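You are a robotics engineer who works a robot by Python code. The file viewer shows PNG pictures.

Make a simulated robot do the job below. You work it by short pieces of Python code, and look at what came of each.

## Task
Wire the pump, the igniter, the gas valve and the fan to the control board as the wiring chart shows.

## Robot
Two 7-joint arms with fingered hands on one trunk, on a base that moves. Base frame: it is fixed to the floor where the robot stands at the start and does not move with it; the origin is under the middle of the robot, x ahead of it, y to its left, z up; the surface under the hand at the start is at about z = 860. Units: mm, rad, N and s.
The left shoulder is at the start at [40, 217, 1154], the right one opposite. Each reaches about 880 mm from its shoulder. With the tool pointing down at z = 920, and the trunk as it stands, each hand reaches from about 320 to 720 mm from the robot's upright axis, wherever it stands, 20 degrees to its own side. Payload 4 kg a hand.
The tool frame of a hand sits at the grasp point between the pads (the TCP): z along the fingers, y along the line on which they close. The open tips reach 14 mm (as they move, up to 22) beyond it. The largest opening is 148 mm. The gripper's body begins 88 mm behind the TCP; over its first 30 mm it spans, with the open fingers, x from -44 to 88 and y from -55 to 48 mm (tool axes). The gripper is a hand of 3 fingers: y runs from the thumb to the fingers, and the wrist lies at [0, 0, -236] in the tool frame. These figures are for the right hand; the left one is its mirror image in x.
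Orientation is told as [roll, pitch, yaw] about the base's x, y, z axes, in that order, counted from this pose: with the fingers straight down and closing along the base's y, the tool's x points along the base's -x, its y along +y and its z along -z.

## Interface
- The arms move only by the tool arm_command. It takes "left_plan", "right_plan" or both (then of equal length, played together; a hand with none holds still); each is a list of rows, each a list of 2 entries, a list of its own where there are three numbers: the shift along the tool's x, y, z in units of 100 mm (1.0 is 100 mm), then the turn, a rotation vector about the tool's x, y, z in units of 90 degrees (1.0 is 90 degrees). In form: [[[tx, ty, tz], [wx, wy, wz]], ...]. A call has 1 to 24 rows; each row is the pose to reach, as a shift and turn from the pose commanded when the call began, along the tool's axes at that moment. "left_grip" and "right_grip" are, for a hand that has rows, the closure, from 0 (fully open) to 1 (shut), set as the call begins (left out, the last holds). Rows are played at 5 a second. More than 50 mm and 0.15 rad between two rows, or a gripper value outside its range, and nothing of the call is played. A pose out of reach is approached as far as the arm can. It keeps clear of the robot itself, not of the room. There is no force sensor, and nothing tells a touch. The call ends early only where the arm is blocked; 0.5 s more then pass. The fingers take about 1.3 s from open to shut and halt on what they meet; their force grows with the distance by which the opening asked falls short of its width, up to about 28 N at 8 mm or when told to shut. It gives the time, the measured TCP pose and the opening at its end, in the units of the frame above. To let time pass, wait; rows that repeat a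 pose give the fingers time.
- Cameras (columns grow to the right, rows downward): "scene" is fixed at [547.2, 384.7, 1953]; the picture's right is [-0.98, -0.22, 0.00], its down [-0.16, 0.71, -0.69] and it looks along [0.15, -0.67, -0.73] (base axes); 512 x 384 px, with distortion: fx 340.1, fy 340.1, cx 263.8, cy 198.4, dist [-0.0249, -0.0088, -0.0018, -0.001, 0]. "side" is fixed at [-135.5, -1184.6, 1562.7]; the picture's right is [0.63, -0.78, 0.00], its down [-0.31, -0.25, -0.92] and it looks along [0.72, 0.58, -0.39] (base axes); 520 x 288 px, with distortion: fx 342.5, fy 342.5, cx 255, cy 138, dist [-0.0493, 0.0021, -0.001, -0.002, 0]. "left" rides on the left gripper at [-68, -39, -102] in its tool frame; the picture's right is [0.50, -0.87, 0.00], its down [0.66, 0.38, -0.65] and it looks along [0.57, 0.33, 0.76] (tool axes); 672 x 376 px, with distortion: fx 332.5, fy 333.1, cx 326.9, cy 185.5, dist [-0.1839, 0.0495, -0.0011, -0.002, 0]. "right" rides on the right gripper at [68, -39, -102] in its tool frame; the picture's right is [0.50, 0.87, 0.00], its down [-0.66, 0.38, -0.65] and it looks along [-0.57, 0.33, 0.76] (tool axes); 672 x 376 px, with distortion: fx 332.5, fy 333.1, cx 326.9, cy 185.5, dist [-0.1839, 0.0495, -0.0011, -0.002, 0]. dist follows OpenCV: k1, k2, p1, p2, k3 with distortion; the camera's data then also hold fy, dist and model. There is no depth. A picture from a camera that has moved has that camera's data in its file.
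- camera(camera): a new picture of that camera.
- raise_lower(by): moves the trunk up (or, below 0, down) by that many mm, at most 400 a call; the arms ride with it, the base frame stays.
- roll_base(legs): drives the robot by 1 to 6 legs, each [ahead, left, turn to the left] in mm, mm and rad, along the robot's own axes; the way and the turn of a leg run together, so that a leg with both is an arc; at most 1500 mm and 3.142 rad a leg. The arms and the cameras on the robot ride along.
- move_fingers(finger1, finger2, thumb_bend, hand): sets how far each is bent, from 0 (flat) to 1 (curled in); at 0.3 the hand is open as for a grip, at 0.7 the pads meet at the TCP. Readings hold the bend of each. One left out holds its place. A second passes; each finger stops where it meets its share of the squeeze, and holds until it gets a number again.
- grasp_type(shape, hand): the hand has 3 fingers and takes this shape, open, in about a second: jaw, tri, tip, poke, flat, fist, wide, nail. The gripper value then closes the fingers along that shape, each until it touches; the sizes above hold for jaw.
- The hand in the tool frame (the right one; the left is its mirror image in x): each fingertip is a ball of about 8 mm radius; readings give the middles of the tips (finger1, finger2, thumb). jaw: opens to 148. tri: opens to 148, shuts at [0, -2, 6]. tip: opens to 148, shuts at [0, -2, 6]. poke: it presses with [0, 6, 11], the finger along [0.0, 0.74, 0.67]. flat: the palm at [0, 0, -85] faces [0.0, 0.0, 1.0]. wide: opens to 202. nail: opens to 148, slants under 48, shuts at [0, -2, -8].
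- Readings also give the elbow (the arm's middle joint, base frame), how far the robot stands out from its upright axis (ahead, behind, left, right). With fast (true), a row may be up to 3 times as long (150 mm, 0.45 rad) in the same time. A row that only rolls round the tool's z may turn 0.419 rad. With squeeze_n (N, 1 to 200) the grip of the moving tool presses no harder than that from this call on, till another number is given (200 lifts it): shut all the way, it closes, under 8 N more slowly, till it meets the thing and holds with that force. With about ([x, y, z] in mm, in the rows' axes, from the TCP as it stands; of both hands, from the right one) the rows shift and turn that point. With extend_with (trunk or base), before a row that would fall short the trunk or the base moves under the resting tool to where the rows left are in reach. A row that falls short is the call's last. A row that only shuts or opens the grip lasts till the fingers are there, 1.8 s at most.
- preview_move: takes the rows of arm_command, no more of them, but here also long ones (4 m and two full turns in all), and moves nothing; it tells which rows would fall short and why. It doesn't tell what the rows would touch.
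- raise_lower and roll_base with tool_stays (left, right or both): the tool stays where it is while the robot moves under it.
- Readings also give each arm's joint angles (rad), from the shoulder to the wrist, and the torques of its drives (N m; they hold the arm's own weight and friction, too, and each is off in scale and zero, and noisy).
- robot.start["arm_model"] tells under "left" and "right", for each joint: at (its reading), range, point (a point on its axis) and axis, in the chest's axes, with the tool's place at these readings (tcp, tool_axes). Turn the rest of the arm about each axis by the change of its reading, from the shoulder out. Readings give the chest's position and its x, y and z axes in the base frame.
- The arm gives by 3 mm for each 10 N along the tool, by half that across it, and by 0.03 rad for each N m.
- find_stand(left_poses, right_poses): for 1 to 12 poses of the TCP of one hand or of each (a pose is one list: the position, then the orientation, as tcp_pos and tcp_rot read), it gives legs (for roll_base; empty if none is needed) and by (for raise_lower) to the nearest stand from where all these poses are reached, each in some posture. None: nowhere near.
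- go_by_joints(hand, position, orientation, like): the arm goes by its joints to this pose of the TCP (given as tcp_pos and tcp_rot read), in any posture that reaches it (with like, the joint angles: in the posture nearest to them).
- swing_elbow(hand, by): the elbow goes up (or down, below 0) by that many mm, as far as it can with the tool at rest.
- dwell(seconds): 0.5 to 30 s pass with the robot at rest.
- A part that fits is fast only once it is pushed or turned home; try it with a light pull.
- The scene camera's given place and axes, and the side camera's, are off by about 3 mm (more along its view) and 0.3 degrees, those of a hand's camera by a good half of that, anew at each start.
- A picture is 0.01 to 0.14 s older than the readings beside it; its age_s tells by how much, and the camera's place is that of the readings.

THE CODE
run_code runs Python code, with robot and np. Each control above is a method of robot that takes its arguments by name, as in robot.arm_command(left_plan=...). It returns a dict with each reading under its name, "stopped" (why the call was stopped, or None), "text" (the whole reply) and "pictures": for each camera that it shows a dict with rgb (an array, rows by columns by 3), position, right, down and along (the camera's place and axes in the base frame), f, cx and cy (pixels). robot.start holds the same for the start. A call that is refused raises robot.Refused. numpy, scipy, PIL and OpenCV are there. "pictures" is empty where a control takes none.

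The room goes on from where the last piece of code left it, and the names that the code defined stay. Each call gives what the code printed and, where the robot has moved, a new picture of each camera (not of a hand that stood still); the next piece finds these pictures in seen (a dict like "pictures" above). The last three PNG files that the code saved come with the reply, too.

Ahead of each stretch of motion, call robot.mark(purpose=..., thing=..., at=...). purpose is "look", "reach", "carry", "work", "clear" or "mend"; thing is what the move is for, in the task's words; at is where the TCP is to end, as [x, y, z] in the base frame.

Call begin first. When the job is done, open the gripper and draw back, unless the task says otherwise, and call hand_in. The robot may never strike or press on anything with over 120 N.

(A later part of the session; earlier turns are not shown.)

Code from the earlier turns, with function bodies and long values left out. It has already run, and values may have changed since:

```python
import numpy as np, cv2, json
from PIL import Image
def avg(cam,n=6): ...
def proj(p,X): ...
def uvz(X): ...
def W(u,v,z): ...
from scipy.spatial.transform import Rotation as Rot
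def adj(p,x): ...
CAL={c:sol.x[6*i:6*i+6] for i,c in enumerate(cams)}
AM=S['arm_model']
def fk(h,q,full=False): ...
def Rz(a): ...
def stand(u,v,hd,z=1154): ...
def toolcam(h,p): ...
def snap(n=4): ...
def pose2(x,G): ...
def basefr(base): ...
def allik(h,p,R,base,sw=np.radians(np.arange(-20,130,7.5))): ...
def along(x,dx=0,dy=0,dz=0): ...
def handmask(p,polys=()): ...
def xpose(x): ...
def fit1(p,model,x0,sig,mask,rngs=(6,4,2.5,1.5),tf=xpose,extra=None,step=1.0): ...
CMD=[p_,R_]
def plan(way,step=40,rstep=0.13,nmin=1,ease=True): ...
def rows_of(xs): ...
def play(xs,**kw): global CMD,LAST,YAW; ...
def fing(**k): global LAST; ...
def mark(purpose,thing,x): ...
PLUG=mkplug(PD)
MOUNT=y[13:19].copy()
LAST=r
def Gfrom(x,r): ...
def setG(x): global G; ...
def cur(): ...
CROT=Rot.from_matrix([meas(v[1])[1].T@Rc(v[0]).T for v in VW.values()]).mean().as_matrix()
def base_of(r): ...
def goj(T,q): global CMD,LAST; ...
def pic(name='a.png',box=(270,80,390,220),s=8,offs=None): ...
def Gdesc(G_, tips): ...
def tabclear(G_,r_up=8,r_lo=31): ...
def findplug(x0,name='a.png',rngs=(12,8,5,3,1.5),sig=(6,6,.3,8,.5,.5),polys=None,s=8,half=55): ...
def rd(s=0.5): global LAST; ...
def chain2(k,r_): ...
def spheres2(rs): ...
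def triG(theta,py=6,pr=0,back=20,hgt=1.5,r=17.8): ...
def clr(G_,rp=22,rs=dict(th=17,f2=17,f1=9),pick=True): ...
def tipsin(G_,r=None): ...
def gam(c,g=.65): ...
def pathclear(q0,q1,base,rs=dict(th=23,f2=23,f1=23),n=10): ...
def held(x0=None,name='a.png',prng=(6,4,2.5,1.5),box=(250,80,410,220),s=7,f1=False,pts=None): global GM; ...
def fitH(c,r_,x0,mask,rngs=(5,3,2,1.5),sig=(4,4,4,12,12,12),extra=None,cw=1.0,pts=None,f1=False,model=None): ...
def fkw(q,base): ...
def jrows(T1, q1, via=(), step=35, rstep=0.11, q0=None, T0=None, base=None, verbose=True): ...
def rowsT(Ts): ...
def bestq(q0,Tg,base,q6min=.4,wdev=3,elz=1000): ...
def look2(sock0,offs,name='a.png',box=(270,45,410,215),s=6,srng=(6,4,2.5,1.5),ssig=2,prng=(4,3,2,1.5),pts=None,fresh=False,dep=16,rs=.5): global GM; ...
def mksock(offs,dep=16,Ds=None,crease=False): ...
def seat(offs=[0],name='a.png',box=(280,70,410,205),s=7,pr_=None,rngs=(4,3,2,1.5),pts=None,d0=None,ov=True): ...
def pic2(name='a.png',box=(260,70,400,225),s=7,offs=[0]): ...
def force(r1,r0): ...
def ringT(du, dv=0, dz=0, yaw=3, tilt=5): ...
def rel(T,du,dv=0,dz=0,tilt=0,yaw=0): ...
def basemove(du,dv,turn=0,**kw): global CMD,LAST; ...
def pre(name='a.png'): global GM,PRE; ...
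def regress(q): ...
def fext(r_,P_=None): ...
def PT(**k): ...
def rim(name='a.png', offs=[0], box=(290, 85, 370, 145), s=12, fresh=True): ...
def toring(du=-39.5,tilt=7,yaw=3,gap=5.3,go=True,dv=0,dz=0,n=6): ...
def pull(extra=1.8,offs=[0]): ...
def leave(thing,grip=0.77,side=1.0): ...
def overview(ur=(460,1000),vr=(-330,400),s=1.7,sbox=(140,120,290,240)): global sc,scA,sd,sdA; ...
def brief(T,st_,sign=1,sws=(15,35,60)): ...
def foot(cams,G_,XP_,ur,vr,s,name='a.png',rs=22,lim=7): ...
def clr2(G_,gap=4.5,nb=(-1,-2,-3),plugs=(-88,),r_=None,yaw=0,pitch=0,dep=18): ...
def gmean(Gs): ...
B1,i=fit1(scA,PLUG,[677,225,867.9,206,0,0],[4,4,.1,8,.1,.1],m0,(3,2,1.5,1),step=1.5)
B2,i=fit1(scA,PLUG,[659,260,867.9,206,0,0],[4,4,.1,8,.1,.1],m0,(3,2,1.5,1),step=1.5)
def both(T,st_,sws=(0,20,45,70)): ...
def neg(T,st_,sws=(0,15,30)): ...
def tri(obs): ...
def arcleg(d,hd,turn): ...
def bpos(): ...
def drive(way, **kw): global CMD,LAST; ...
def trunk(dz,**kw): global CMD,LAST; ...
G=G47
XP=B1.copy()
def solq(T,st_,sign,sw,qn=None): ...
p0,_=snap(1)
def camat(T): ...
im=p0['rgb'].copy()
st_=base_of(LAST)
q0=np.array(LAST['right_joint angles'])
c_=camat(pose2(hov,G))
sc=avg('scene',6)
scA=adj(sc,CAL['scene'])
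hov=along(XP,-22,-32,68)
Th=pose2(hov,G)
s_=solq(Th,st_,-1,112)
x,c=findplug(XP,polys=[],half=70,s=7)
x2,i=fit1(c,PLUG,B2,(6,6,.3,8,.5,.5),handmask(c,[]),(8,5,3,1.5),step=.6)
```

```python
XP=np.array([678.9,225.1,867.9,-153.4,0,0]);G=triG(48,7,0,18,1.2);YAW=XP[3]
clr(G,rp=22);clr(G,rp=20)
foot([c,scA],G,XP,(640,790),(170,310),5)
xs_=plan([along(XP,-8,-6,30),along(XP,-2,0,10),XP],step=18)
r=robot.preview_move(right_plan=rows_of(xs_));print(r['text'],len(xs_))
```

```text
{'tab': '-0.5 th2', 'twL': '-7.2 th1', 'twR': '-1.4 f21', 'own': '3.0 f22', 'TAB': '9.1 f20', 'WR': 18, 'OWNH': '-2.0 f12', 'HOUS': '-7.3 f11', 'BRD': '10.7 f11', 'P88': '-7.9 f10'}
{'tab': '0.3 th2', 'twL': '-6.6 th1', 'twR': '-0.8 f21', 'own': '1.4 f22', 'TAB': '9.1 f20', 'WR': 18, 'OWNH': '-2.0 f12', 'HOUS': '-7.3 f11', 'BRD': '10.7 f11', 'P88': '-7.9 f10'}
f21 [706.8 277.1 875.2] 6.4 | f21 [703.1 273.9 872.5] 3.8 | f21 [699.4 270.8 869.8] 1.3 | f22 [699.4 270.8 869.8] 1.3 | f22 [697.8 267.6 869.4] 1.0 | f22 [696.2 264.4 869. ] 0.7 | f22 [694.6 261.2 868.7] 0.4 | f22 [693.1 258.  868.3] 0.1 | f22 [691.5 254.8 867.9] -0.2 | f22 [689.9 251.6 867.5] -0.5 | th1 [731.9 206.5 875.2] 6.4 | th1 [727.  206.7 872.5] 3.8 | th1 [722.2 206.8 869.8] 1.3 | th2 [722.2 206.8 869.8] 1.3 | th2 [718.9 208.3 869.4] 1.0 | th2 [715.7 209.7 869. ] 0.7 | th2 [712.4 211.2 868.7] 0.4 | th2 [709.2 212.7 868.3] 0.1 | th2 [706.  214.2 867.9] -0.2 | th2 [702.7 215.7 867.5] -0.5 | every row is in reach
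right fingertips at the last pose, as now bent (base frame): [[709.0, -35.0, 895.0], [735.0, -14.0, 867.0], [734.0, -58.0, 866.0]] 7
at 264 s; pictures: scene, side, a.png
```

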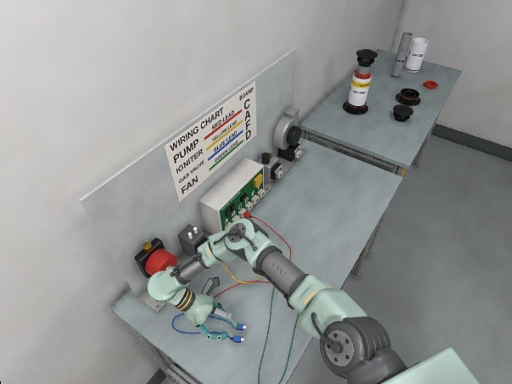

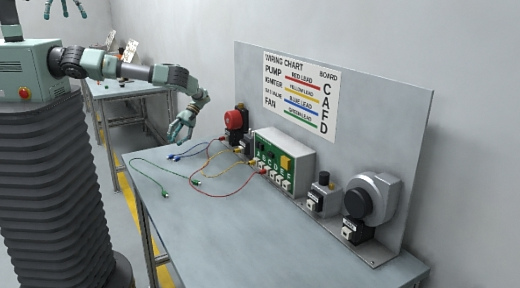

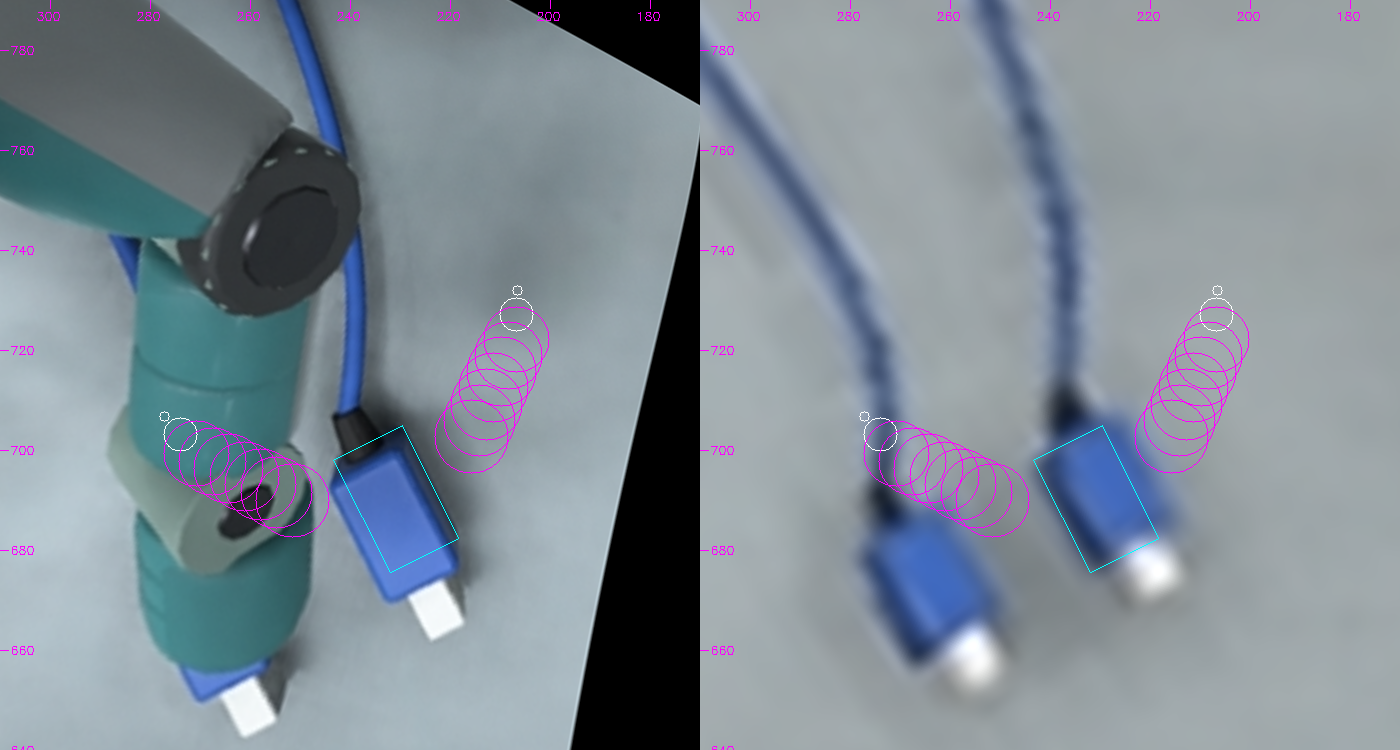

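```python
G=triG(49,10,3,18,2.2);YAW=XP[3];clr(G,rp=21)
mark('reach','first plug of the blue lead',XP)
play(plan([along(XP,-8,-6,30),along(XP,-2,0,10),XP+[0,0,.3,0,0,0]],step=16),right_grip=0.815)
pre()
```

```text
{'tab': '-0.1 th2', 'twL': '-8.1 th1', 'twR': '0.9 f21', 'own': '2.1 f22', 'TAB': '12.6 f20', 'WR': 36, 'OWNH': '-1.6 f12', 'HOUS': '-6.9 f11', 'BRD': '11.1 f11', 'P88': '-5.0 f10'}
cmd [ 678.9  225.1  868.2 -153.4    0.     0. ] meas [ 678.01  227.2   870.09 -153.4    -0.17    0.11] 
  q [0.515, 1.278, -1.21, 1.089, 2.681, -2.021, -1.131] elbow [ 687.  157. 1221.] tips [[18.5, 11.2, 5.9], [-17.7, 9.9, 5.9], [0.4, -20.9, 6.0]] t 265.9
bend [0.63, 0.63, 0.63] tips [[18.5, 11.2, 5.9], [-17.7, 9.9, 5.9], [0.4, -20.9, 6.0]] gap 35.7 t 266.5
plug [ 678.98  225.89  867.86 -153.18   -0.63   -0.41] 123 0.56 hand [ 677.74  227.08  869.69 -153.37   -0.14    0.08]
tips [ 2.1 -4.6 27.1] [-21.6 -18.6   3.5] [-15.   16.5   2.2]
at 267 s; pictures: scene, right, side, a.png
```

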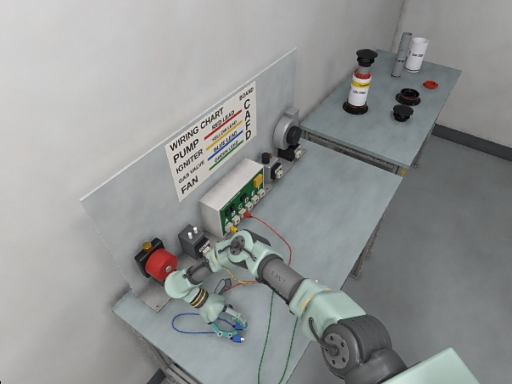

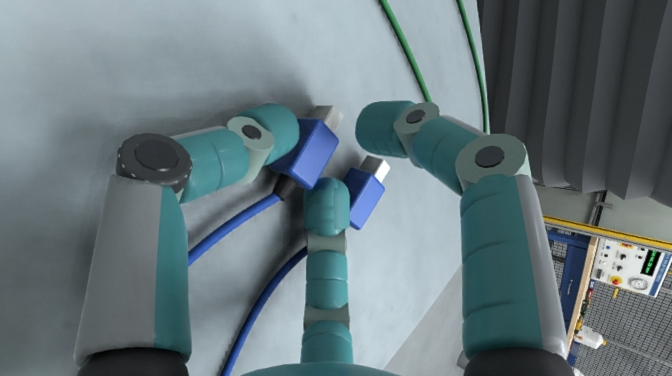

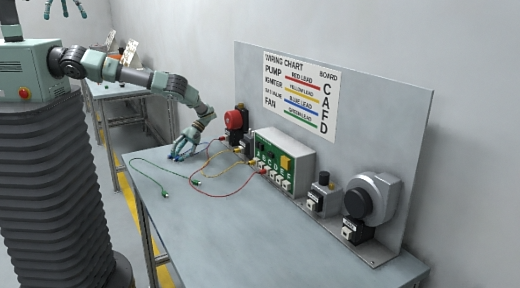

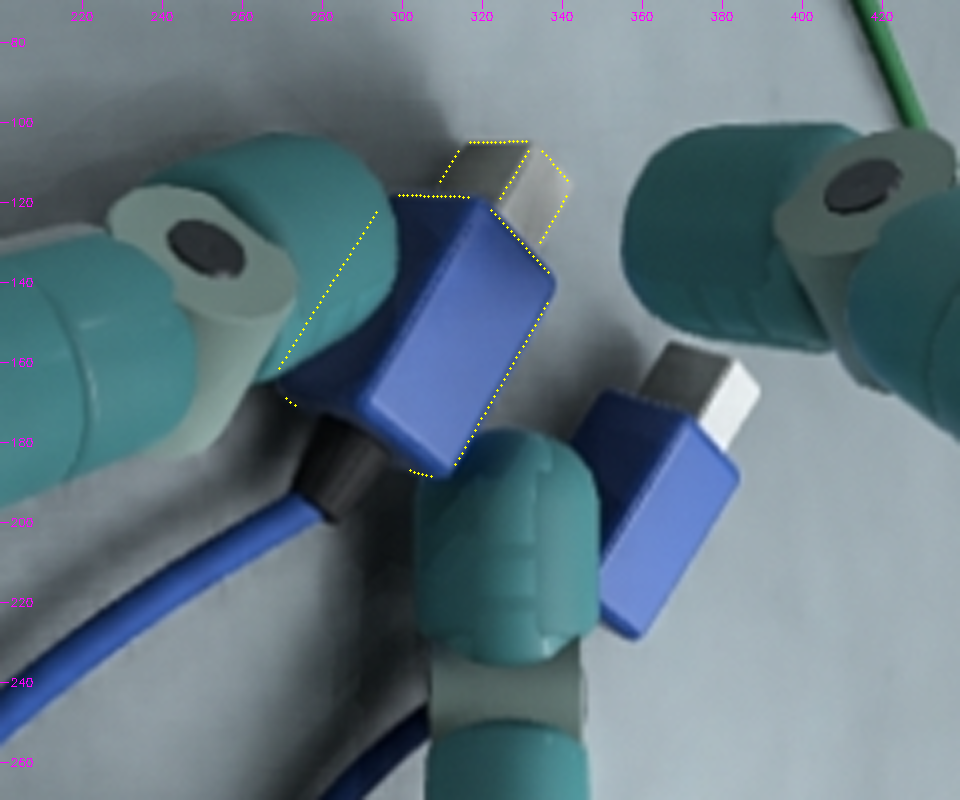

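```python
XP=np.array([679.0,225.7,867.9,-153.3,0,0])
play([along(cur(),.4,.9,-.9)],right_grip=0.97,squeeze_n=14)
rd();GM=Gfrom(XP,LAST);x,c=held(XP,f1=True)
```

```text
cmd [ 678.95  224.12  867.3  -153.4     0.     -0.  ] meas [ 678.76  225.86  868.59 -153.37   -0.14    0.08] 
  q [0.511, 1.274, -1.21, 1.082, 2.679, -2.019, -1.14] elbow [ 684.  158. 1220.] tips [[4.8, 2.0, 1.1], [-11.0, 10.1, 5.5], [0.1, -14.3, 5.0]] t 267.3
bend [0.72, 0.67, 0.65] tips [[4.8, 2.0, 1.1], [-11.0, 10.1, 5.5], [0.1, -14.3, 5.0]] gap 26.8 t 267.8
plug [ 678.51  226.99  869.77 -153.41   -2.77   -6.52] 72 0.18 [0.31 0.15 0.38 0.42 0.68 0.86] 
 handz [ 0.81 -0.14 -0.57] tips [-13.8   0.8  13.6] [-18.3 -13.4   3. ] [-15.4  13.2   1.5]
at 268 s; pictures: scene, right, side, a.png
```

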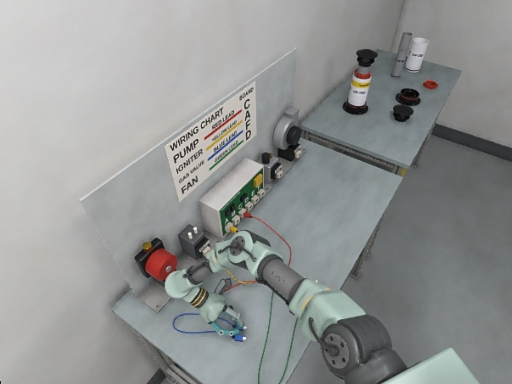

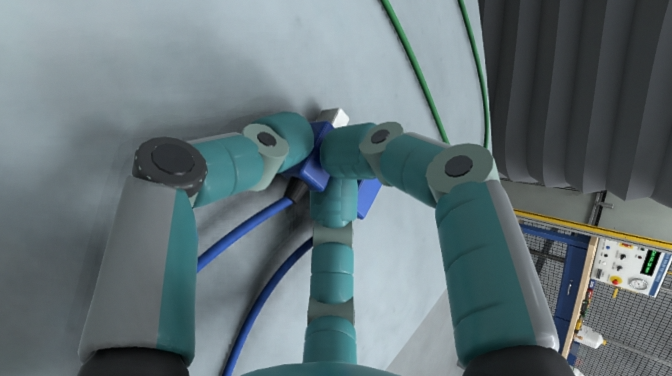

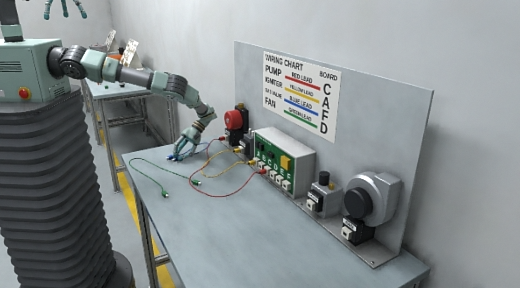

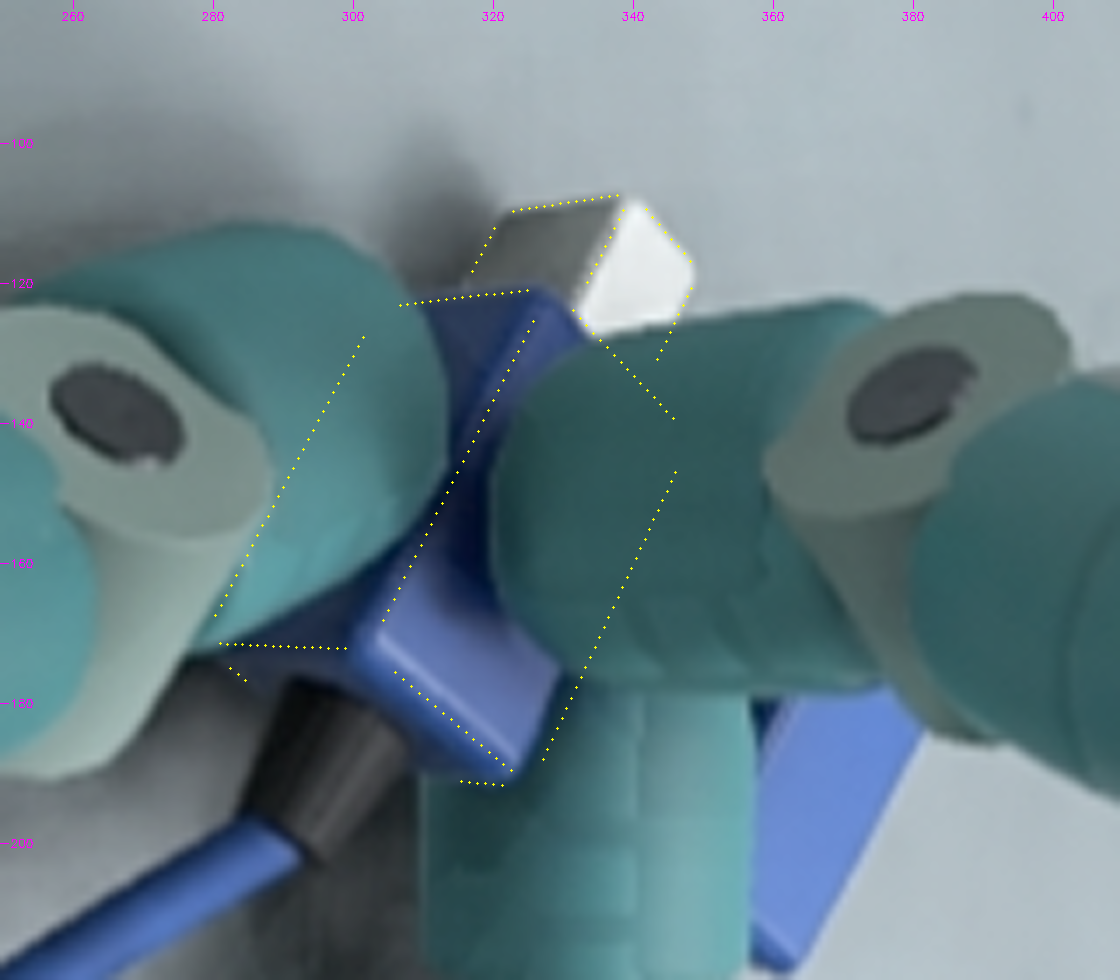

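```python
Gh=triG(53,8,0,17,1.8)
setG(XP);YAW=XP[3]
st_=base_of(LAST);q0=np.array(LAST['right_joint angles'])
for hp in [(700,215,1325,30,90,0),(730,215,1325,20,90,0),(730,215,1325,30,90,-10),(760,200,1325,10,90,0)]:
    T1=pose2(np.array(hp,float),G);print(hp,uvz(T1[0]-236*T1[1][:,2]).round(),neg(T1,st_,(0,20,45,70)))
hp=np.array([730,215,1325,25,90,0.]);T1=pose2(hp,G);s_=solq(T1,st_,-1,30);print(s_)
Ts=jrows(T1,s_[1],via=[(693,232,910),(700,225,1020)])
print(uvz(np.array(LAST['left_tcp_pos'])),uvz(np.array(LAST['left_elbow'])))
```

```text
(700, 215, 1325, 30, 90, 0) [ 619.  -24. 1366.] 20:2.8,-2.0,2.9 z1123 | 20:2.8,-2.0,2.9 z1123 | 45:2.8,-1.5,2.5 z1180 | 45:2.8,-1.5,2.5 z1180 q4=2.0
(730, 215, 1325, 20, 90, 0) [ 609.   -7. 1366.] 0:2.7,-2.3,-3.0 z1102 | 0:2.7,-2.3,-3.0 z1102 | 20:2.6,-1.8,2.9 z1117 | 20:2.6,-1.8,2.9 z1117 | 45:2.6,-1.3,2.5 z1176 q4=2.1
(730, 215, 1325, 30, 90, -10) [ 658.  -19. 1398.] 45:2.8,-1.7,2.7 z1209 | 45:2.8,-1.7,2.7 z1209 q4=1.9
(760, 200, 1325, 10, 90, 0) [ 602.    3. 1366.] 20:2.3,-1.7,3.0 z1114 | 20:2.3,-1.7,3.0 z1114 | 45:2.3,-1.2,2.6 z1174 q4=2.1
(np.float64(29.999999999999996), array([ 2.38,  2.48, -1.23,  2.01,  2.63, -1.69,  2.72]), np.float64(0.087589330990133), array([ 424.27, -184.31, 1141.5 ]))
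  plug [ 679.  226.  868. -154.    0.    0.] q [ 0.51  1.26 -1.21  1.05  2.68 -2.02 -1.14] elbow z 1216 low 1 th1 umax 925
  plug [ 679.  226.  924. -167.   18.   -1.] q [ 0.64  1.42 -1.3   1.31  2.67 -1.98 -0.66] elbow z 1270 low 53 f21 umax 915
  plug [ 684.  223.  978. -185.   32.  -10.] q [ 0.81  1.59 -1.39  1.51  2.67 -1.94 -0.17] elbow z 1320 low 107 f21 umax 905
  plug [ 689.  222. 1032. -208.   39.  -21.] q [ 1.02  1.77 -1.45  1.67  2.66 -1.9   0.31] elbow z 1357 low 166 f21 umax 887
  plug [ 696.  223. 1087. -239.   35.  -28.] q [ 1.28  1.98 -1.48  1.8   2.65 -1.86  0.79] elbow z 1367 low 223 f22 umax 856
  plug [ 705.  224. 1143. -274.   31.  -22.] q [ 1.57  2.19 -1.46  1.9   2.65 -1.82  1.27] elbow z 1335 low 279 f22 umax 807
  plug [ 715.  224. 1202. -302.   40.   -9.] q [ 1.86  2.37 -1.38  1.97  2.64 -1.77  1.76] elbow z 1268 low 327 f21 umax 756
  plug [ 724.  221. 1264. -323.   62.   -0.] q [ 2.13  2.46 -1.3   2.01  2.64 -1.73  2.24] elbow z 1197 low 376 f21 umax 756
  plug [ 730.  215. 1325.   25.   90.   -0.] q [ 2.38  2.48 -1.23  2.01  2.63 -1.69  2.72] elbow z 1142 low 425 f20 umax 755
40 rows
[ 363.62  594.32 1482.3 ] [ 109.01  687.32 1629.8 ]
at 268 s; pictures: none, as the robot has not moved
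```

```python
import itertools
out=[]
for u_,v_,yw,rl,pt in itertools.product((700,760,820),(150,220,290),(-30,-10,10,30),(45,70,90),(0,20,35)):
    T1=pose2(np.array([u_,v_,1320,yw,rl,pt],float),G)
    sol=[s for s in allik('right',T1[0],T1[1],st_,np.radians([15,45])) if s[1][5]<0 and abs(s[1][2])<2.4]
    if len(set(round(s[0]) for s in sol))==2:
        m=[max(s[2] for s in sol if round(s[0])==a) for a in (15,45)];q=[s for s in sol if round(s[0])==15][0][1]
        out.append((min(m),u_,v_,yw,rl,pt,q.round(1),max(s[1][5] for s in sol)))
out.sort(key=lambda o:-o[0])
for o in out[:12]: print(o)
print('---')
for o in [o for o in out if o[1]<=760 and o[2]<=220 and o[5]<=20][:10]: print(o)
```

```text
(np.float64(0.4972773621555051), 820, 290, 10, 90, 35, array([-0.2,  0.5,  1.5,  2.1,  2. , -1.2,  2. ]), np.float64(-0.6231801508923249))
(np.float64(0.4569284439209276), 760, 290, 10, 90, 35, array([-0.2,  0.4,  1.6,  2.3,  2.1, -1.2,  2.1]), np.float64(-0.6361486889965606))
(np.float64(0.45036078058324014), 820, 220, -10, 90, 35, array([-0.3,  0.4,  1.6,  2.3,  1.7, -1.1,  2.2]), np.float64(-0.4601310152369722))
(np.float64(0.4441434906281647), 820, 290, 10, 70, 35, array([-0.2,  0.6,  1.5,  2.3,  1.8, -1.3,  2.2]), np.float64(-0.7276358472836386))
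(np.float64(0.4362276988193323), 820, 290, 30, 70, 35, array([-0.2,  0.7,  1.5,  2. ,  2.3, -1.5,  1.9]), np.float64(-0.9955058895658713))
(np.float64(0.4308587762426086), 700, 290, 10, 90, 35, array([-0.3,  0.3,  1.7,  2.5,  2.2, -1.3,  2.2]), np.float64(-0.6773499756256136))
(np.float64(0.42895483797045664), 820, 290, 10, 90, 20, array([-0.2,  0.6,  1.5,  2.2,  2. , -1.4,  2.5]), np.float64(-0.7891760059914219))
(np.float64(0.42493604081743763), 760, 220, -10, 90, 35, array([-0.3,  0.3,  1.7,  2.4,  1.8, -1.1,  2.2]), np.float64(-0.5121404504116027))
(np.float64(0.39983690134203975), 760, 290, 10, 70, 35, array([-0.3,  0.5,  1.6,  2.5,  1.8, -1.4,  2.3]), np.float64(-0.7635362148911256))
(np.float64(0.3897660661465263), 820, 150, -10, 90, 35, array([-0.3,  0.4,  1.7,  2.1,  2. , -1.1,  2. ]), np.float64(-0.5614573301493819))
(np.float64(0.38941456492467585), 760, 290, 30, 70, 35, array([-0.3,  0.6,  1.6,  2.2,  2.3, -1.5,  2.1]), np.float64(-0.9799392445747177))
(np.float64(0.37306653777885135), 760, 150, -10, 90, 35, array([-0.4,  0.3,  1.9,  2.3,  2. , -1.2,  2.1]), np.float64(-0.6160696650284834))
---
(np.float64(0.31702030321342534), 760, 220, 10, 90, 20, array([-0.4,  0.5,  1.8,  2.2,  2.3, -1.5,  2.5]), np.float64(-0.9351978359618656))
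(np.float64(0.29393327083948195), 700, 220, 10, 90, 20, array([-0.4,  0.4,  1.9,  2.3,  2.4, -1.5,  2.6]), np.float64(-0.9692602460366597))
(np.float64(0.29233459298822506), 760, 150, -10, 90, 20, array([-0.4,  0.4,  1.9,  2.3,  2. , -1.4,  2.6]), np.float64(-0.7948930495041004))
(np.float64(0.27996819138561513), 700, 150, -10, 90, 20, array([-0.5,  0.3,  2.1,  2.4,  2.1, -1.5,  2.7]), np.float64(-0.8411856338765205))
(np.float64(0.2608234265061844), 760, 150, 10, 90, 20, array([-0.5,  0.5,  2. ,  2. ,  2.4, -1.6,  2.4]), np.float64(-1.1221304614753862))
(np.float64(0.22721484226597743), 760, 220, 10, 70, 20, array([-0.5,  0.6,  1.9,  2.3,  2.1, -1.7,  2.6]), np.float64(-1.0593809849045854))
(np.float64(0.2246170569575905), 760, 220, 30, 70, 20, array([-0.5,  0.7,  1.9,  2. ,  2.5, -1.9,  2.4]), np.float64(-1.3360140114303647))
(np.float64(0.21809893666673164), 700, 150, 10, 90, 20, array([-0.5,  0.4,  2.1,  2.1,  2.6, -1.7,  2.5]), np.float64(-1.1662023748564945))
(np.float64(0.19759128522519553), 760, 150, -10, 70, 20, array([-0.5,  0.5,  2. ,  2.4,  1.9, -1.7,  2.8]), np.float64(-1.0584393529455376))
(np.float64(0.1942566175380338), 700, 220, 30, 70, 20, array([-0.5,  0.6,  2. ,  2.1,  2.6, -1.9,  2.5]), np.float64(-1.336166925122665))
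at 268 s; pictures: none, as the robot has not moved
```

```python
hp=np.array([770,230,1335,12,90,25.]);T1=pose2(hp,G);s_=solq(T1,st_,-1,35,qn=np.array([-.3,.6,1.5]));print(s_)
# plug-space way: straight up first, then unwind clockwise while rising
way=[(679,226,900,-155,1,0),(682,226,960,-172,10,-3),(692,226,1030,-205,22,-8),(708,227,1100,-245,32,-6),(728,228,1175,-285,48,5),(750,229,1255,-320,70,17),(770,230,1335,-348,90,25)]
xs_=plan(way,step=36,rstep=.135);print(len(xs_))
for x_ in xs_[::3]:
    T=pose2(x_,G);sol=[s for s in allik('right',T[0],T[1],st_,np.radians([15,40,65,90,115])) if s[1][5]<0 and abs(s[1][2])<2.4]
    d={}
    for s in sol:
        if round(s[0]) not in d or s[2]>d[round(s[0])][2]: d[round(s[0])]=s
    print(x_.round(),uvz(T[0]-236*T[1][:,2]).round(),' | '.join('%d:%.1f,%.1f,%.1f'%(a,*d[a][1][4:]) for a in d))
r=robot.preview_move(right_plan=rows_of(xs_[1::2]));print(r['text'])
```

```text
(np.float64(35.0), array([-0.67,  0.5 ,  1.68,  2.16,  2.28, -1.06,  2.12]), np.float64(0.4844881017914928), array([ 399.2 , -146.64, 1092.32]))
29
[ 679.  226.  903. -155.    1.   -0.] [ 867.  271. 1071.] 90:2.7,-2.6,-0.6 | 115:2.7,-2.1,-1.0
[ 683.  226.  967. -175.   11.   -3.] [ 862.  235. 1150.] 90:2.8,-2.5,-0.2 | 115:2.8,-2.0,-0.6
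[ 689.  226. 1011. -195.   19.   -7.] [ 853.  197. 1205.] 90:2.8,-2.4,0.1 | 115:2.8,-1.9,-0.3
[ 696.  226. 1050. -216.   25.   -8.] [ 849.  156. 1243.] 
[ 705.  227. 1087. -238.   30.   -7.] [ 836.  109. 1273.] 
[ 714.  227. 1124. -258.   37.   -4.] [ 815.   65. 1294.] 
[ 724.  228. 1162. -279.   45.    3.] [ 783.   20. 1299.] 
[ 736.  228. 1204. -299.   56.   10.] [ 737.  -10. 1299.] 115:-2.8,-1.4,0.6
[ 749.  229. 1252. -319.   69.   17.] [ 684.  -16. 1291.] 15:2.8,-2.2,2.3 | 40:2.7,-1.7,1.9 | 115:-2.6,-1.1,0.6
[ 764.  230. 1312. -340.   84.   23.] [ 633.   11. 1290.] 15:2.4,-1.6,2.4 | 40:2.4,-1.2,2.0 | 65:2.7,-0.8,1.5 | 115:-2.2,-0.9,0.2
right hand would fall short: row 5, 6, 7, 8, 9, 10, 11, 12, 13, 14 (row 5: joint 5 at its end (1 is at the shoulder); short by 10.0 mm and 0.087 rad; another posture of the arm reaches the last pose; with extend_with the robot looks for a place from which the rows are in reach)
right fingertips at the last pose, as now bent (base frame): [[784.0, -80.0, 1310.0], [784.0, -71.0, 1294.0], [776.0, -65.0, 1320.0]]
at 268 s; pictures: scene, side
```

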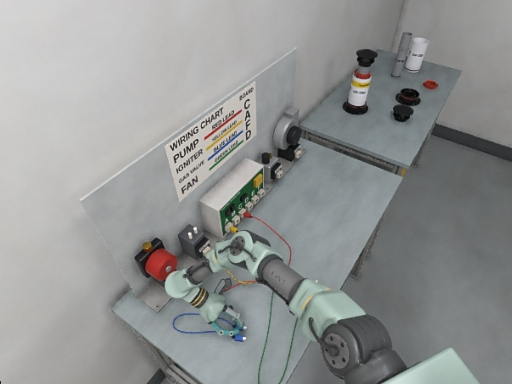

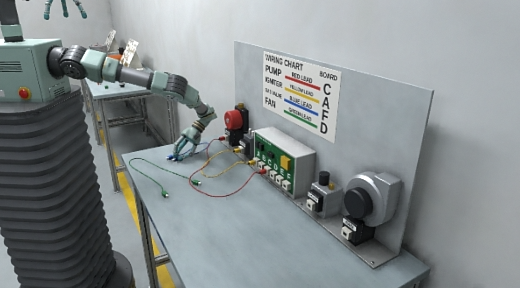

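```python
def band(xs_,st_,sign=-1,sws=(15,40,65,90,115),every=3):
    for x_ in list(xs_[::every])+[xs_[-1]]:
        T=pose2(x_,G);sol=[s for s in allik('right',T[0],T[1],st_,np.radians(sws)) if np.sign(s[1][5])==sign and abs(s[1][2])<2.5];d={}
        for s in sol:
            if round(s[0]) not in d or s[2]>d[round(s[0])][2]: d[round(s[0])]=s
        print(x_.round(),uvz(T[0]-236*T[1][:,2]).round(),' | '.join('%d:%.1f,%.1f,%.1f'%(a,*d[a][1][4:]) for a in d),'q4 %.1f'%sol[0][1][3] if sol else '')
way=[(679,226,895,-152,0,-2),(690,224,935,-132,0,-14),(720,220,965,-90,0,-18),(752,216,995,-40,5,-12),(770,216,1050,5,28,0),(772,222,1170,16,62,14),(770,230,1335,12,90,25)]
xs_=plan(way,step=38,rstep=.135);print(len(xs_));band(xs_,st_)
r=robot.preview_move(right_plan=rows_of(xs_[1::2]+[xs_[-1]]));print(r['text'])
```

```text
32
[ 679.  226.  903. -151.    0.   -3.] [ 856.  278. 1081.] 90:2.6,-2.5,-0.7 | 115:2.6,-2.0,-1.1 q4 1.3
[ 691.  224.  936. -131.    0.  -14.] [ 815.  305. 1145.] 90:2.5,-2.4,-0.8 | 115:2.4,-1.9,-1.2 q4 1.6
[ 707.  222.  954. -108.    0.  -17.] [ 787.  334. 1170.] 90:2.4,-2.5,-1.0 | 115:2.2,-1.9,-1.4 q4 1.8
[723. 220. 968. -85.   0. -18.] [ 753.  352. 1185.] 90:2.3,-2.6,-1.2 | 115:2.1,-1.9,-1.6 q4 1.9
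[739. 217. 981. -62.   2. -16.] [ 706.  355. 1194.] 90:2.2,-2.7,-1.4 | 115:1.9,-2.0,-1.7 q4 2.1
[753. 216. 996. -39.   5. -12.] [ 651.  330. 1201.] 90:1.8,-2.6,-1.8 | 115:1.6,-2.1,-1.9 q4 2.3
[ 763.  216. 1015.  -16.   13.   -7.] [ 604.  266. 1209.] 15:1.1,-2.7,2.8 | 65:1.2,-2.4,-2.8 | 90:1.2,-2.1,-2.5 | 115:1.0,-1.9,-2.3 q4 2.5
[ 769.  216. 1043.    3.   25.   -1.] [ 585.  173. 1216.] 15:1.4,-2.3,2.3 | 40:1.2,-1.9,2.5 | 65:1.0,-1.5,2.7 | 115:0.5,-1.1,-2.8 q4 2.5
[ 771.  218. 1099.   13.   44.    7.] [ 589.   90. 1225.] 15:1.8,-2.1,2.2 | 40:1.6,-1.5,2.1 | 65:1.4,-1.0,2.2 | 115:0.1,-0.3,-2.9 q4 2.3
[ 772.  223. 1180.   16.   64.   15.] [ 605.   37. 1237.] 15:2.2,-1.9,2.2 | 40:2.0,-1.3,2.0 | 65:2.1,-0.8,1.7 | 115:-2.3,-0.4,-0.3 q4 2.2
[ 771.  228. 1296.   14.   84.   23.] [ 618.   24. 1275.] 15:2.3,-1.6,2.3 | 40:2.3,-1.1,2.0 | 65:2.6,-0.7,1.5 q4 2.1
[ 770.  230. 1335.   12.   90.   25.] [ 620.   27. 1292.] 15:2.3,-1.5,2.4 | 40:2.3,-1.0,2.0 | 65:2.7,-0.6,1.5 q4 2.2
right hand would fall short: row 10, 11 (row 10: joint 4 at its end (1 is at the shoulder); short by 4.0 mm and 0.07 rad; another posture of the arm reaches the last pose; with extend_with the robot looks for a place from which the rows are in reach)
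right fingertips at the last pose, as now bent (base frame): [[788.0, -80.0, 1331.0], [789.0, -71.0, 1316.0], [781.0, -65.0, 1342.0]]
at 268 s; pictures: scene, side
```

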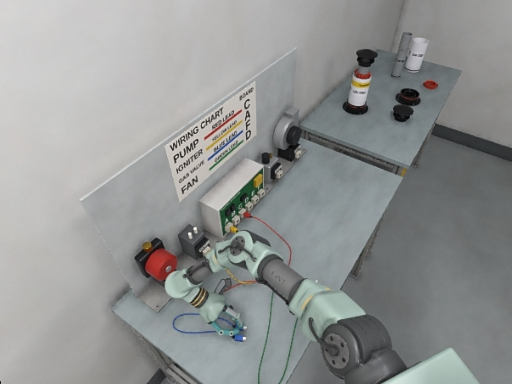

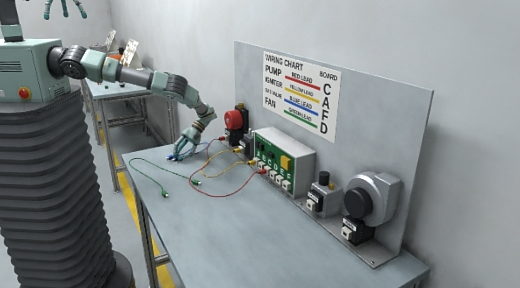

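```python
way=[(679,226,895,-154,0,-4),(680,224,922,-172,0,-22),(686,220,945,-205,0,-32),(698,215,968,-245,2,-28),(715,212,1000,-285,12,-14),(735,214,1075,-322,38,3),(755,221,1190,-342,66,17),(770,230,1335,-348,90,25)]
xs_=plan(way,step=38,rstep=.14);print(len(xs_));band(xs_,st_)
r=robot.preview_move(right_plan=rows_of(xs_[1::2]+[xs_[-1]]));print(r['text'])
```

```text
34
[ 679.  226.  900. -155.    0.   -6.] [ 852.  263. 1085.] 90:2.6,-2.4,-0.7 | 115:2.6,-2.0,-1.1 q4 1.3
[ 680.  224.  922. -172.    0.  -22.] [ 799.  200. 1147.] 65:2.5,-2.6,-0.3 | 90:2.3,-2.0,-0.7 | 115:2.4,-1.5,-1.0 q4 1.7
[ 684.  221.  938. -194.    0.  -31.] [ 750.  163. 1178.] 65:2.2,-2.3,-0.2 | 90:2.1,-1.7,-0.5 | 115:2.2,-1.2,-0.7 q4 1.9
[ 689.  218.  952. -217.    0.  -31.] [ 724.  141. 1194.] 65:2.1,-2.1,0.1 | 90:2.0,-1.6,-0.1 | 115:2.1,-1.1,-0.3 q4 2.0
[ 696.  215.  965. -240.    2.  -29.] [ 707.  123. 1203.] 40:2.4,-2.7,0.8 | 65:2.1,-2.0,0.4 | 90:2.0,-1.5,0.2 | 115:2.0,-1.0,0.0 q4 2.0
[ 705.  213.  979. -262.    5.  -23.] [ 693.  104. 1210.] 40:2.3,-2.5,1.0 | 65:2.0,-1.9,0.7 | 90:2.0,-1.3,0.5 | 115:2.0,-0.9,0.3 q4 2.0
[ 713.  212.  996. -281.   11.  -15.] [ 677.   79. 1212.] 40:2.2,-2.3,1.2 | 65:2.0,-1.7,1.0 | 90:2.0,-1.2,0.8 | 115:2.1,-0.7,0.5 q4 2.0
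[ 722.  212. 1022. -300.   20.   -8.] [ 655.   60. 1217.] 40:2.1,-2.1,1.5 | 65:2.0,-1.6,1.2 | 90:2.0,-1.0,1.0 | 115:2.2,-0.6,0.7 q4 2.1
[ 732.  214. 1060. -317.   33.    0.] [ 631.   42. 1221.] 15:2.4,-2.6,2.1 | 40:2.1,-1.9,1.7 | 65:2.0,-1.4,1.5 | 115:2.4,-0.4,0.7 q4 2.1
[ 744.  216. 1120. -333.   50.   10.] [ 604.   29. 1224.] 15:2.3,-2.2,2.2 | 40:2.1,-1.6,1.9 | 65:2.1,-1.1,1.6 q4 2.2
[ 759.  223. 1218. -344.   71.   19.] [ 597.   25. 1243.] 15:2.3,-1.8,2.3 | 40:2.2,-1.3,2.0 | 65:2.3,-0.8,1.6 q4 2.2
[ 770.  230. 1335. -348.   90.   25.] [ 620.   27. 1292.] 15:2.3,-1.5,2.4 | 40:2.3,-1.0,2.0 | 65:2.7,-0.6,1.5 q4 2.2
[ 770.  230. 1335. -348.   90.   25.] [ 620.   27. 1292.] 15:2.3,-1.5,2.4 | 40:2.3,-1.0,2.0 | 65:2.7,-0.6,1.5 q4 2.2
right hand would fall short: row 14, 15, 16, 17, 18 (row 14: joint 2, 5 at its end (1 is at the shoulder); short by 13.0 mm and 0.087 rad; another posture of the arm reaches the last pose; with extend_with the robot looks for a place from which the rows are in reach)
right fingertips at the last pose, as now bent (base frame): [[788.0, -80.0, 1331.0], [789.0, -71.0, 1316.0], [781.0, -65.0, 1342.0]]
at 268 s; pictures: scene, side
```

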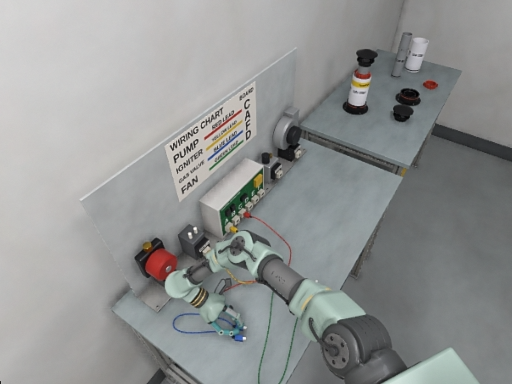

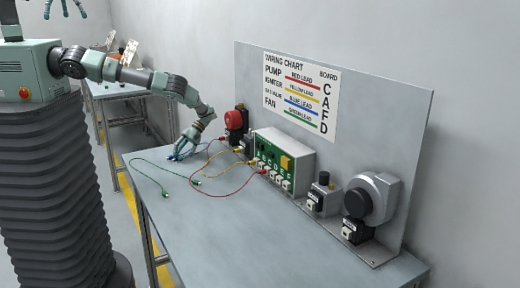

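```python
def simq(xs_,st_,q0,sign=-1,lim=2.0,every=2):
    q=q0.copy()
    for k,x_ in enumerate(xs_):
        T=pose2(x_,G);sol=[s for s in allik('right',T[0],T[1],st_,np.radians(np.arange(15,125,5))) if np.sign(s[1][5])==sign]
        ok=[s for s in sol if abs(s[1][5])<=lim] or sol
        if not ok: print(x_.round(),'none');continue
        a=min(s[0] for s in ok);s=min([s for s in ok if s[0]<a+1],key=lambda s:np.abs(s[1]-q).sum());q=s[1]
        if k%every==0 or k==len(xs_)-1: print(x_.round(),'sw %d'%(a+.1),q.round(1),'elbow',uvz(s[3]).round())
way=[(679,226,895,-154,0,-4),(682,232,920,-170,0,-22),(695,255,940,-203,0,-33),(715,290,958,-243,2,-28),(738,320,985,-285,12,-12),(760,330,1055,-322,38,5),(775,305,1185,-342,66,18),(780,270,1335,-348,90,25)]
xs_=plan(way,step=38,rstep=.14);print(len(xs_));simq(xs_,st_,q0)
r=robot.preview_move(right_plan=rows_of(xs_[1::2]+[xs_[-1]]));print(r['text'])
```

```text
34
[ 679.  226.  899. -155.    0.   -6.] sw 115 [ 0.2  1.4 -0.8  1.3  2.6 -1.9 -1.1] elbow [ 677.  118. 1247.]
[ 681.  230.  915. -165.    0.  -18.] sw 95 [-0.7  1.2  0.4  1.6  2.4 -2.  -0.8] elbow [ 621.   46. 1226.]
[ 685.  237.  927. -178.    0.  -26.] sw 85 [-0.8  1.1  0.7  1.7  2.2 -1.9 -0.6] elbow [ 577.   13. 1205.]
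[ 691.  247.  935. -193.    0.  -32.] sw 75 [-0.8  0.9  0.8  1.9  2.1 -2.  -0.3] elbow [ 544.    5. 1174.]
[ 698.  260.  943. -209.    0.  -33.] sw 70 [-0.8  0.9  0.9  2.   2.1 -2.   0. ] elbow [ 531.    6. 1157.]
[ 705.  274.  950. -225.    1.  -31.] sw 65 [-0.7  0.8  0.9  2.   2.  -2.   0.3] elbow [ 524.   13. 1140.]
[ 713.  287.  956. -240.    2.  -29.] sw 65 [-0.7  0.8  0.9  2.   2.  -1.9  0.6] elbow [ 522.   12. 1140.]
[ 721.  299.  964. -254.    3.  -25.] sw 60 [-0.6  0.8  0.9  2.   1.9 -1.9  0.8] elbow [ 513.   20. 1122.]
[ 728.  310.  972. -268.    7.  -20.] sw 55 [-0.6  0.7  0.9  2.1  1.9 -1.9  1. ] elbow [ 500.   30. 1103.]
[ 736.  318.  981. -281.   11.  -14.] sw 45 [-0.5  0.6  1.   2.1  1.9 -2.   1.3] elbow [ 482.   56. 1068.]
[ 743.  323.  996. -294.   16.   -8.] sw 40 [-0.5  0.5  1.1  2.1  1.9 -2.   1.5] elbow [ 466.   69. 1050.]
[ 750.  327. 1015. -306.   24.   -3.] sw 35 [-0.4  0.5  1.1  2.2  1.8 -1.9  1.7] elbow [ 452.   84. 1035.]
[ 757.  330. 1041. -318.   34.    3.] sw 25 [-0.3  0.4  1.2  2.2  1.9 -2.   1.9] elbow [ 443.  122. 1011.]
[ 764.  327. 1081. -328.   45.    9.] sw 20 [-0.3  0.3  1.3  2.3  1.9 -1.9  2. ] elbow [ 435.  139. 1001.]
[ 772.  314. 1143. -338.   58.   15.] sw 15 [-0.2  0.3  1.4  2.3  1.9 -1.8  2.2] elbow [441. 148. 999.]
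[ 777.  297. 1220. -344.   72.   20.] sw 15 [-0.2  0.4  1.5  2.3  2.  -1.6  2.3] elbow [ 455.  127. 1012.]
[ 779.  279. 1297. -347.   84.   24.] sw 15 [-0.3  0.5  1.6  2.3  2.1 -1.5  2.4] elbow [ 479.  101. 1034.]
[ 780.  270. 1335. -348.   90.   25.] sw 15 [-0.3  0.6  1.6  2.2  2.1 -1.4  2.4] elbow [ 493.   87. 1049.]
every row is in reach
right fingertips at the last pose, as now bent (base frame): [[812.0, -47.0, 1331.0], [813.0, -37.0, 1316.0], [805.0, -32.0, 1342.0]]
at 268 s; pictures: scene, side
```

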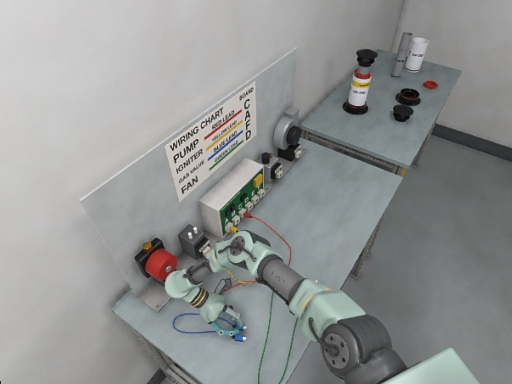

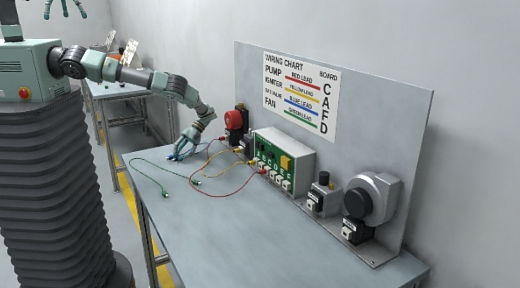

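```python
XS=xs_
mark('carry','first plug of the blue lead to socket F',XS[-1])
fing(finger1=0.70)
play(XS[:23])
GM=Gh;x,c=held(f1=True)
```

```text
bend [0.68, 0.68, 0.65] tips [[11.2, 7.1, 5.7], [-7.9, 10.9, 4.7], [0.1, -14.3, 5.0]] None
cmd [ 750.1   327.31 1014.99 -306.11   24.05   -2.89] meas [ 749.64  326.65 1015.66 -306.01   24.08   -2.78] 
  q [0.922, 2.032, -1.817, 2.196, 2.368, 0.145, 0.485] elbow [ 580.    3. 1406.] tips [[10.1, 5.6, 4.8], [-7.9, 10.9, 4.7], [0.1, -14.3, 5.0]] t 273.8
plug [ 750.39  327.95 1017.77 -303.45   14.11   -5.42] 72 0.3 [0.19 0.1  0.44 0.45 0.64 0.92] 
 handz [ 0.77 -0.07 -0.63] tips [-7.1 -3.3 15.1] [-17.7 -13.6   3.5] [-15.7  12.8   2.4]
at 274 s; pictures: scene, right, side, a.png
```

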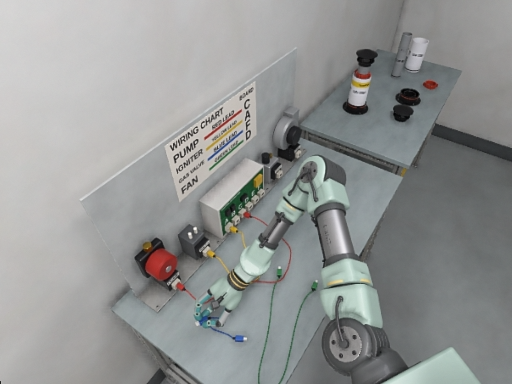

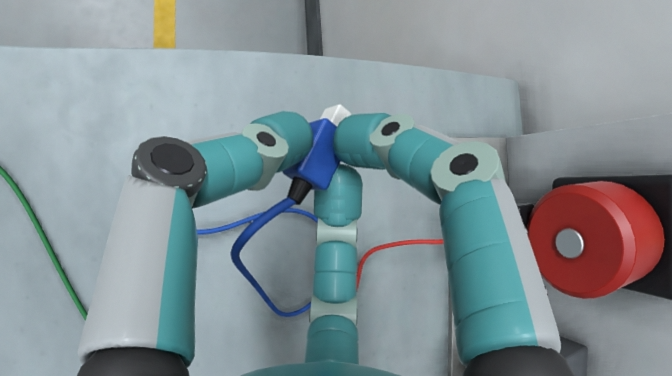

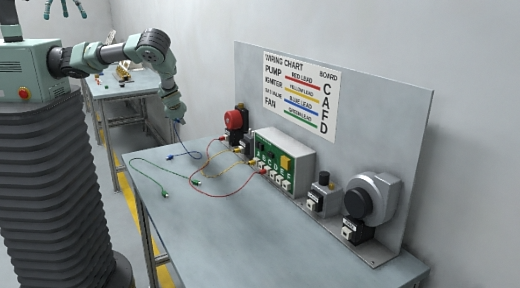

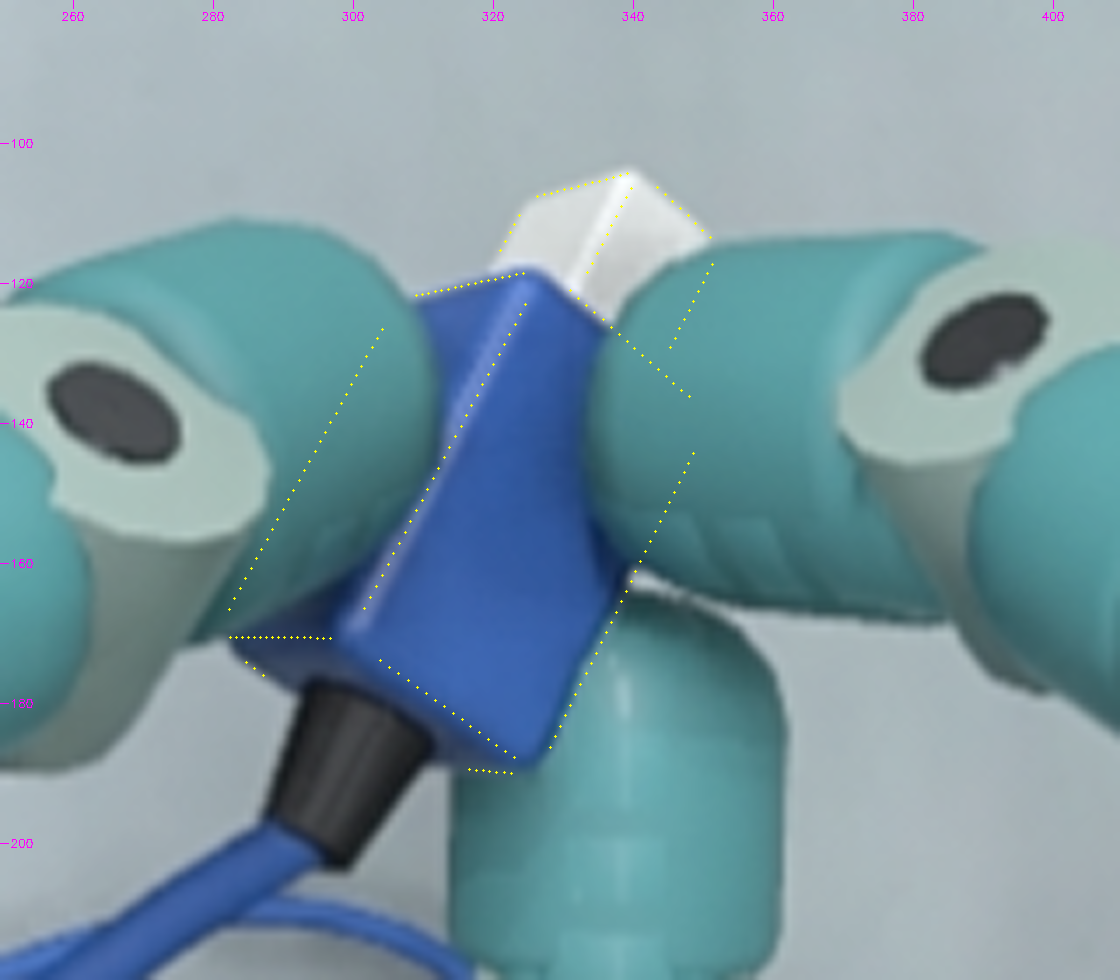

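```python
GB=GM;G=GM;YAW=-303.45
qn=np.array(LAST['right_joint angles']);st_=base_of(LAST);print(cur(),bpos())
def circle(T,st_,sws=range(15,150,15)):
    for a in sws:
        sol=allik('right',T[0],T[1],st_,np.radians([a]))
        if sol: print(a,'elbow',uvz(sol[0][3]).round(),[s[1].round(1).tolist() for s in sol if s[1][4]>0.5 or s[1][5]<0][:4])
circle(CMD,st_)
print(AM['right']['axis'][:3],AM['right']['point'][:4],AM['right']['at'])
```

```text
[ 750.85  328.61 1017.09 -303.55   14.09   -5.53] [ 152.48  362.64   57.24 1329.  ]
15 elbow [467. 166. 999.] [[-0.1, 0.4, 1.2, 2.2, 2.0, -2.4, 1.8]]
30 elbow [ 455.  103. 1023.] [[-0.3, 0.4, 1.1, 2.2, 1.9, -2.0, 1.7]]
45 elbow [ 451.   47. 1062.] [[-0.5, 0.5, 1.1, 2.2, 1.8, -1.7, 1.6]]
60 elbow [ 456.    1. 1111.] [[-0.7, 0.6, 1.0, 2.2, 1.7, -1.4, 1.6], [2.4, 2.5, -2.1, 2.2, 1.7, -1.4, 1.6]]
75 elbow [ 469.  -31. 1170.] [[-1.0, 0.7, 1.0, 2.2, 1.6, -1.1, 1.6], [2.2, 2.4, -2.2, 2.2, 1.6, -1.1, 1.6]]
90 elbow [ 490.  -49. 1232.] [[1.9, 2.3, -2.2, 2.2, 1.5, -0.8, 1.6]]
105 elbow [ 518.  -49. 1294.] [[1.7, 2.2, -2.1, 2.2, 1.4, -0.5, 1.6]]
120 elbow [ 549.  -33. 1352.] [[1.4, 2.1, -2.0, 2.2, 1.2, -0.2, 1.8]]
135 elbow [ 583.   -1. 1402.] [[0.9, 2.0, -1.8, 2.2, -0.6, -0.1, -2.7], [0.9, 2.0, -1.8, 2.2, 2.5, 0.1, 0.4]]
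[[0.0, -1.0, 0.0016], [-0.9994, 0.0001, 0.0352], [0.029, -0.5664, 0.8236]] [[36.6, -144.6, 1.2], [36.6, -214.7, 1.3], [39.8, -276.8, 91.5], [74.6, -411.0, 308.4]] [-0.03822, 2.53788, 0.44384, 1.44513, -1.50727, 2.40803, 0.9547]
at 274 s; pictures: none, as the robot has not moved
```

```python
RG=np.array(AM['right']['range'])
def jq(q,base):
    c,Rb=basefr(base);x,R,pp,aa=fk('right',q,True);x=c+Rb@x;J=np.zeros((6,7))
    for i in range(7):
        a=Rb@aa[i];a=a/np.linalg.norm(a);J[:3,i]=np.cross(a,x-(c+Rb@pp[i]))/1000;J[3:,i]=a
    return J
def follow(q,Ts,bases,w=np.ones(7),sub=3,lam=.01,k=0,qn=None,rw=1.):
    out=[];q=q.copy();Wi=np.diag(1/np.array(w,float));S=np.diag([1,1,1,rw,rw,rw])
    if not isinstance(bases,list): bases=[bases]*len(Ts)
    for T,b in zip(Ts,bases):
        for it in range(sub+3):
            x,R,_,_=fkw(q,b);e=S@np.r_[(T[0]-x)/1000,Rot.from_matrix(T[1]@R.T).as_rotvec()]/max(sub-it,1);J=S@jq(q,b)
            Jp=Wi@J.T@np.linalg.inv(J@Wi@J.T+lam**2*np.eye(6));dq=Jp@e
            if k: dq+=(np.eye(7)-Jp@J)@(k*(qn-q))/(sub+3)
            q=np.clip(q+dq,RG[:,0],RG[:,1])
        out.append(q.copy())
    return out
Gold=G;setG0=None
Gp=(None,)
t_,R_=xpose(XP);Tp=pose2(np.array([678.95,224.12,867.3,-153.4,0,0]),triG(49,10,3,18,2.2));Gp=(R_.T@(Tp[0]-t_),R_.T@Tp[1])
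Ts=[pose2(x_,Gp) for x_ in XS[:23]]
for w in [np.ones(7),[2,2,2,2,1,1,1],[4,4,2,2,1,1,1]]:
    print(w,follow(q0,Ts,st_,w)[-1].round(2))
print(qn)
```

```text
[1. 1. 1. 1. 1. 1. 1.] [ 1.02  2.03 -1.87  2.18  2.86  0.1   0.  ]
[2, 2, 2, 2, 1, 1, 1] [ 1.01  2.03 -1.86  2.18  2.77  0.11  0.09]
[4, 4, 2, 2, 1, 1, 1] [ 0.98  2.03 -1.85  2.18  2.63  0.11  0.23]
[ 0.92  2.03 -1.82  2.2   2.37  0.14  0.48]
at 274 s; pictures: none, as the robot has not moved
```

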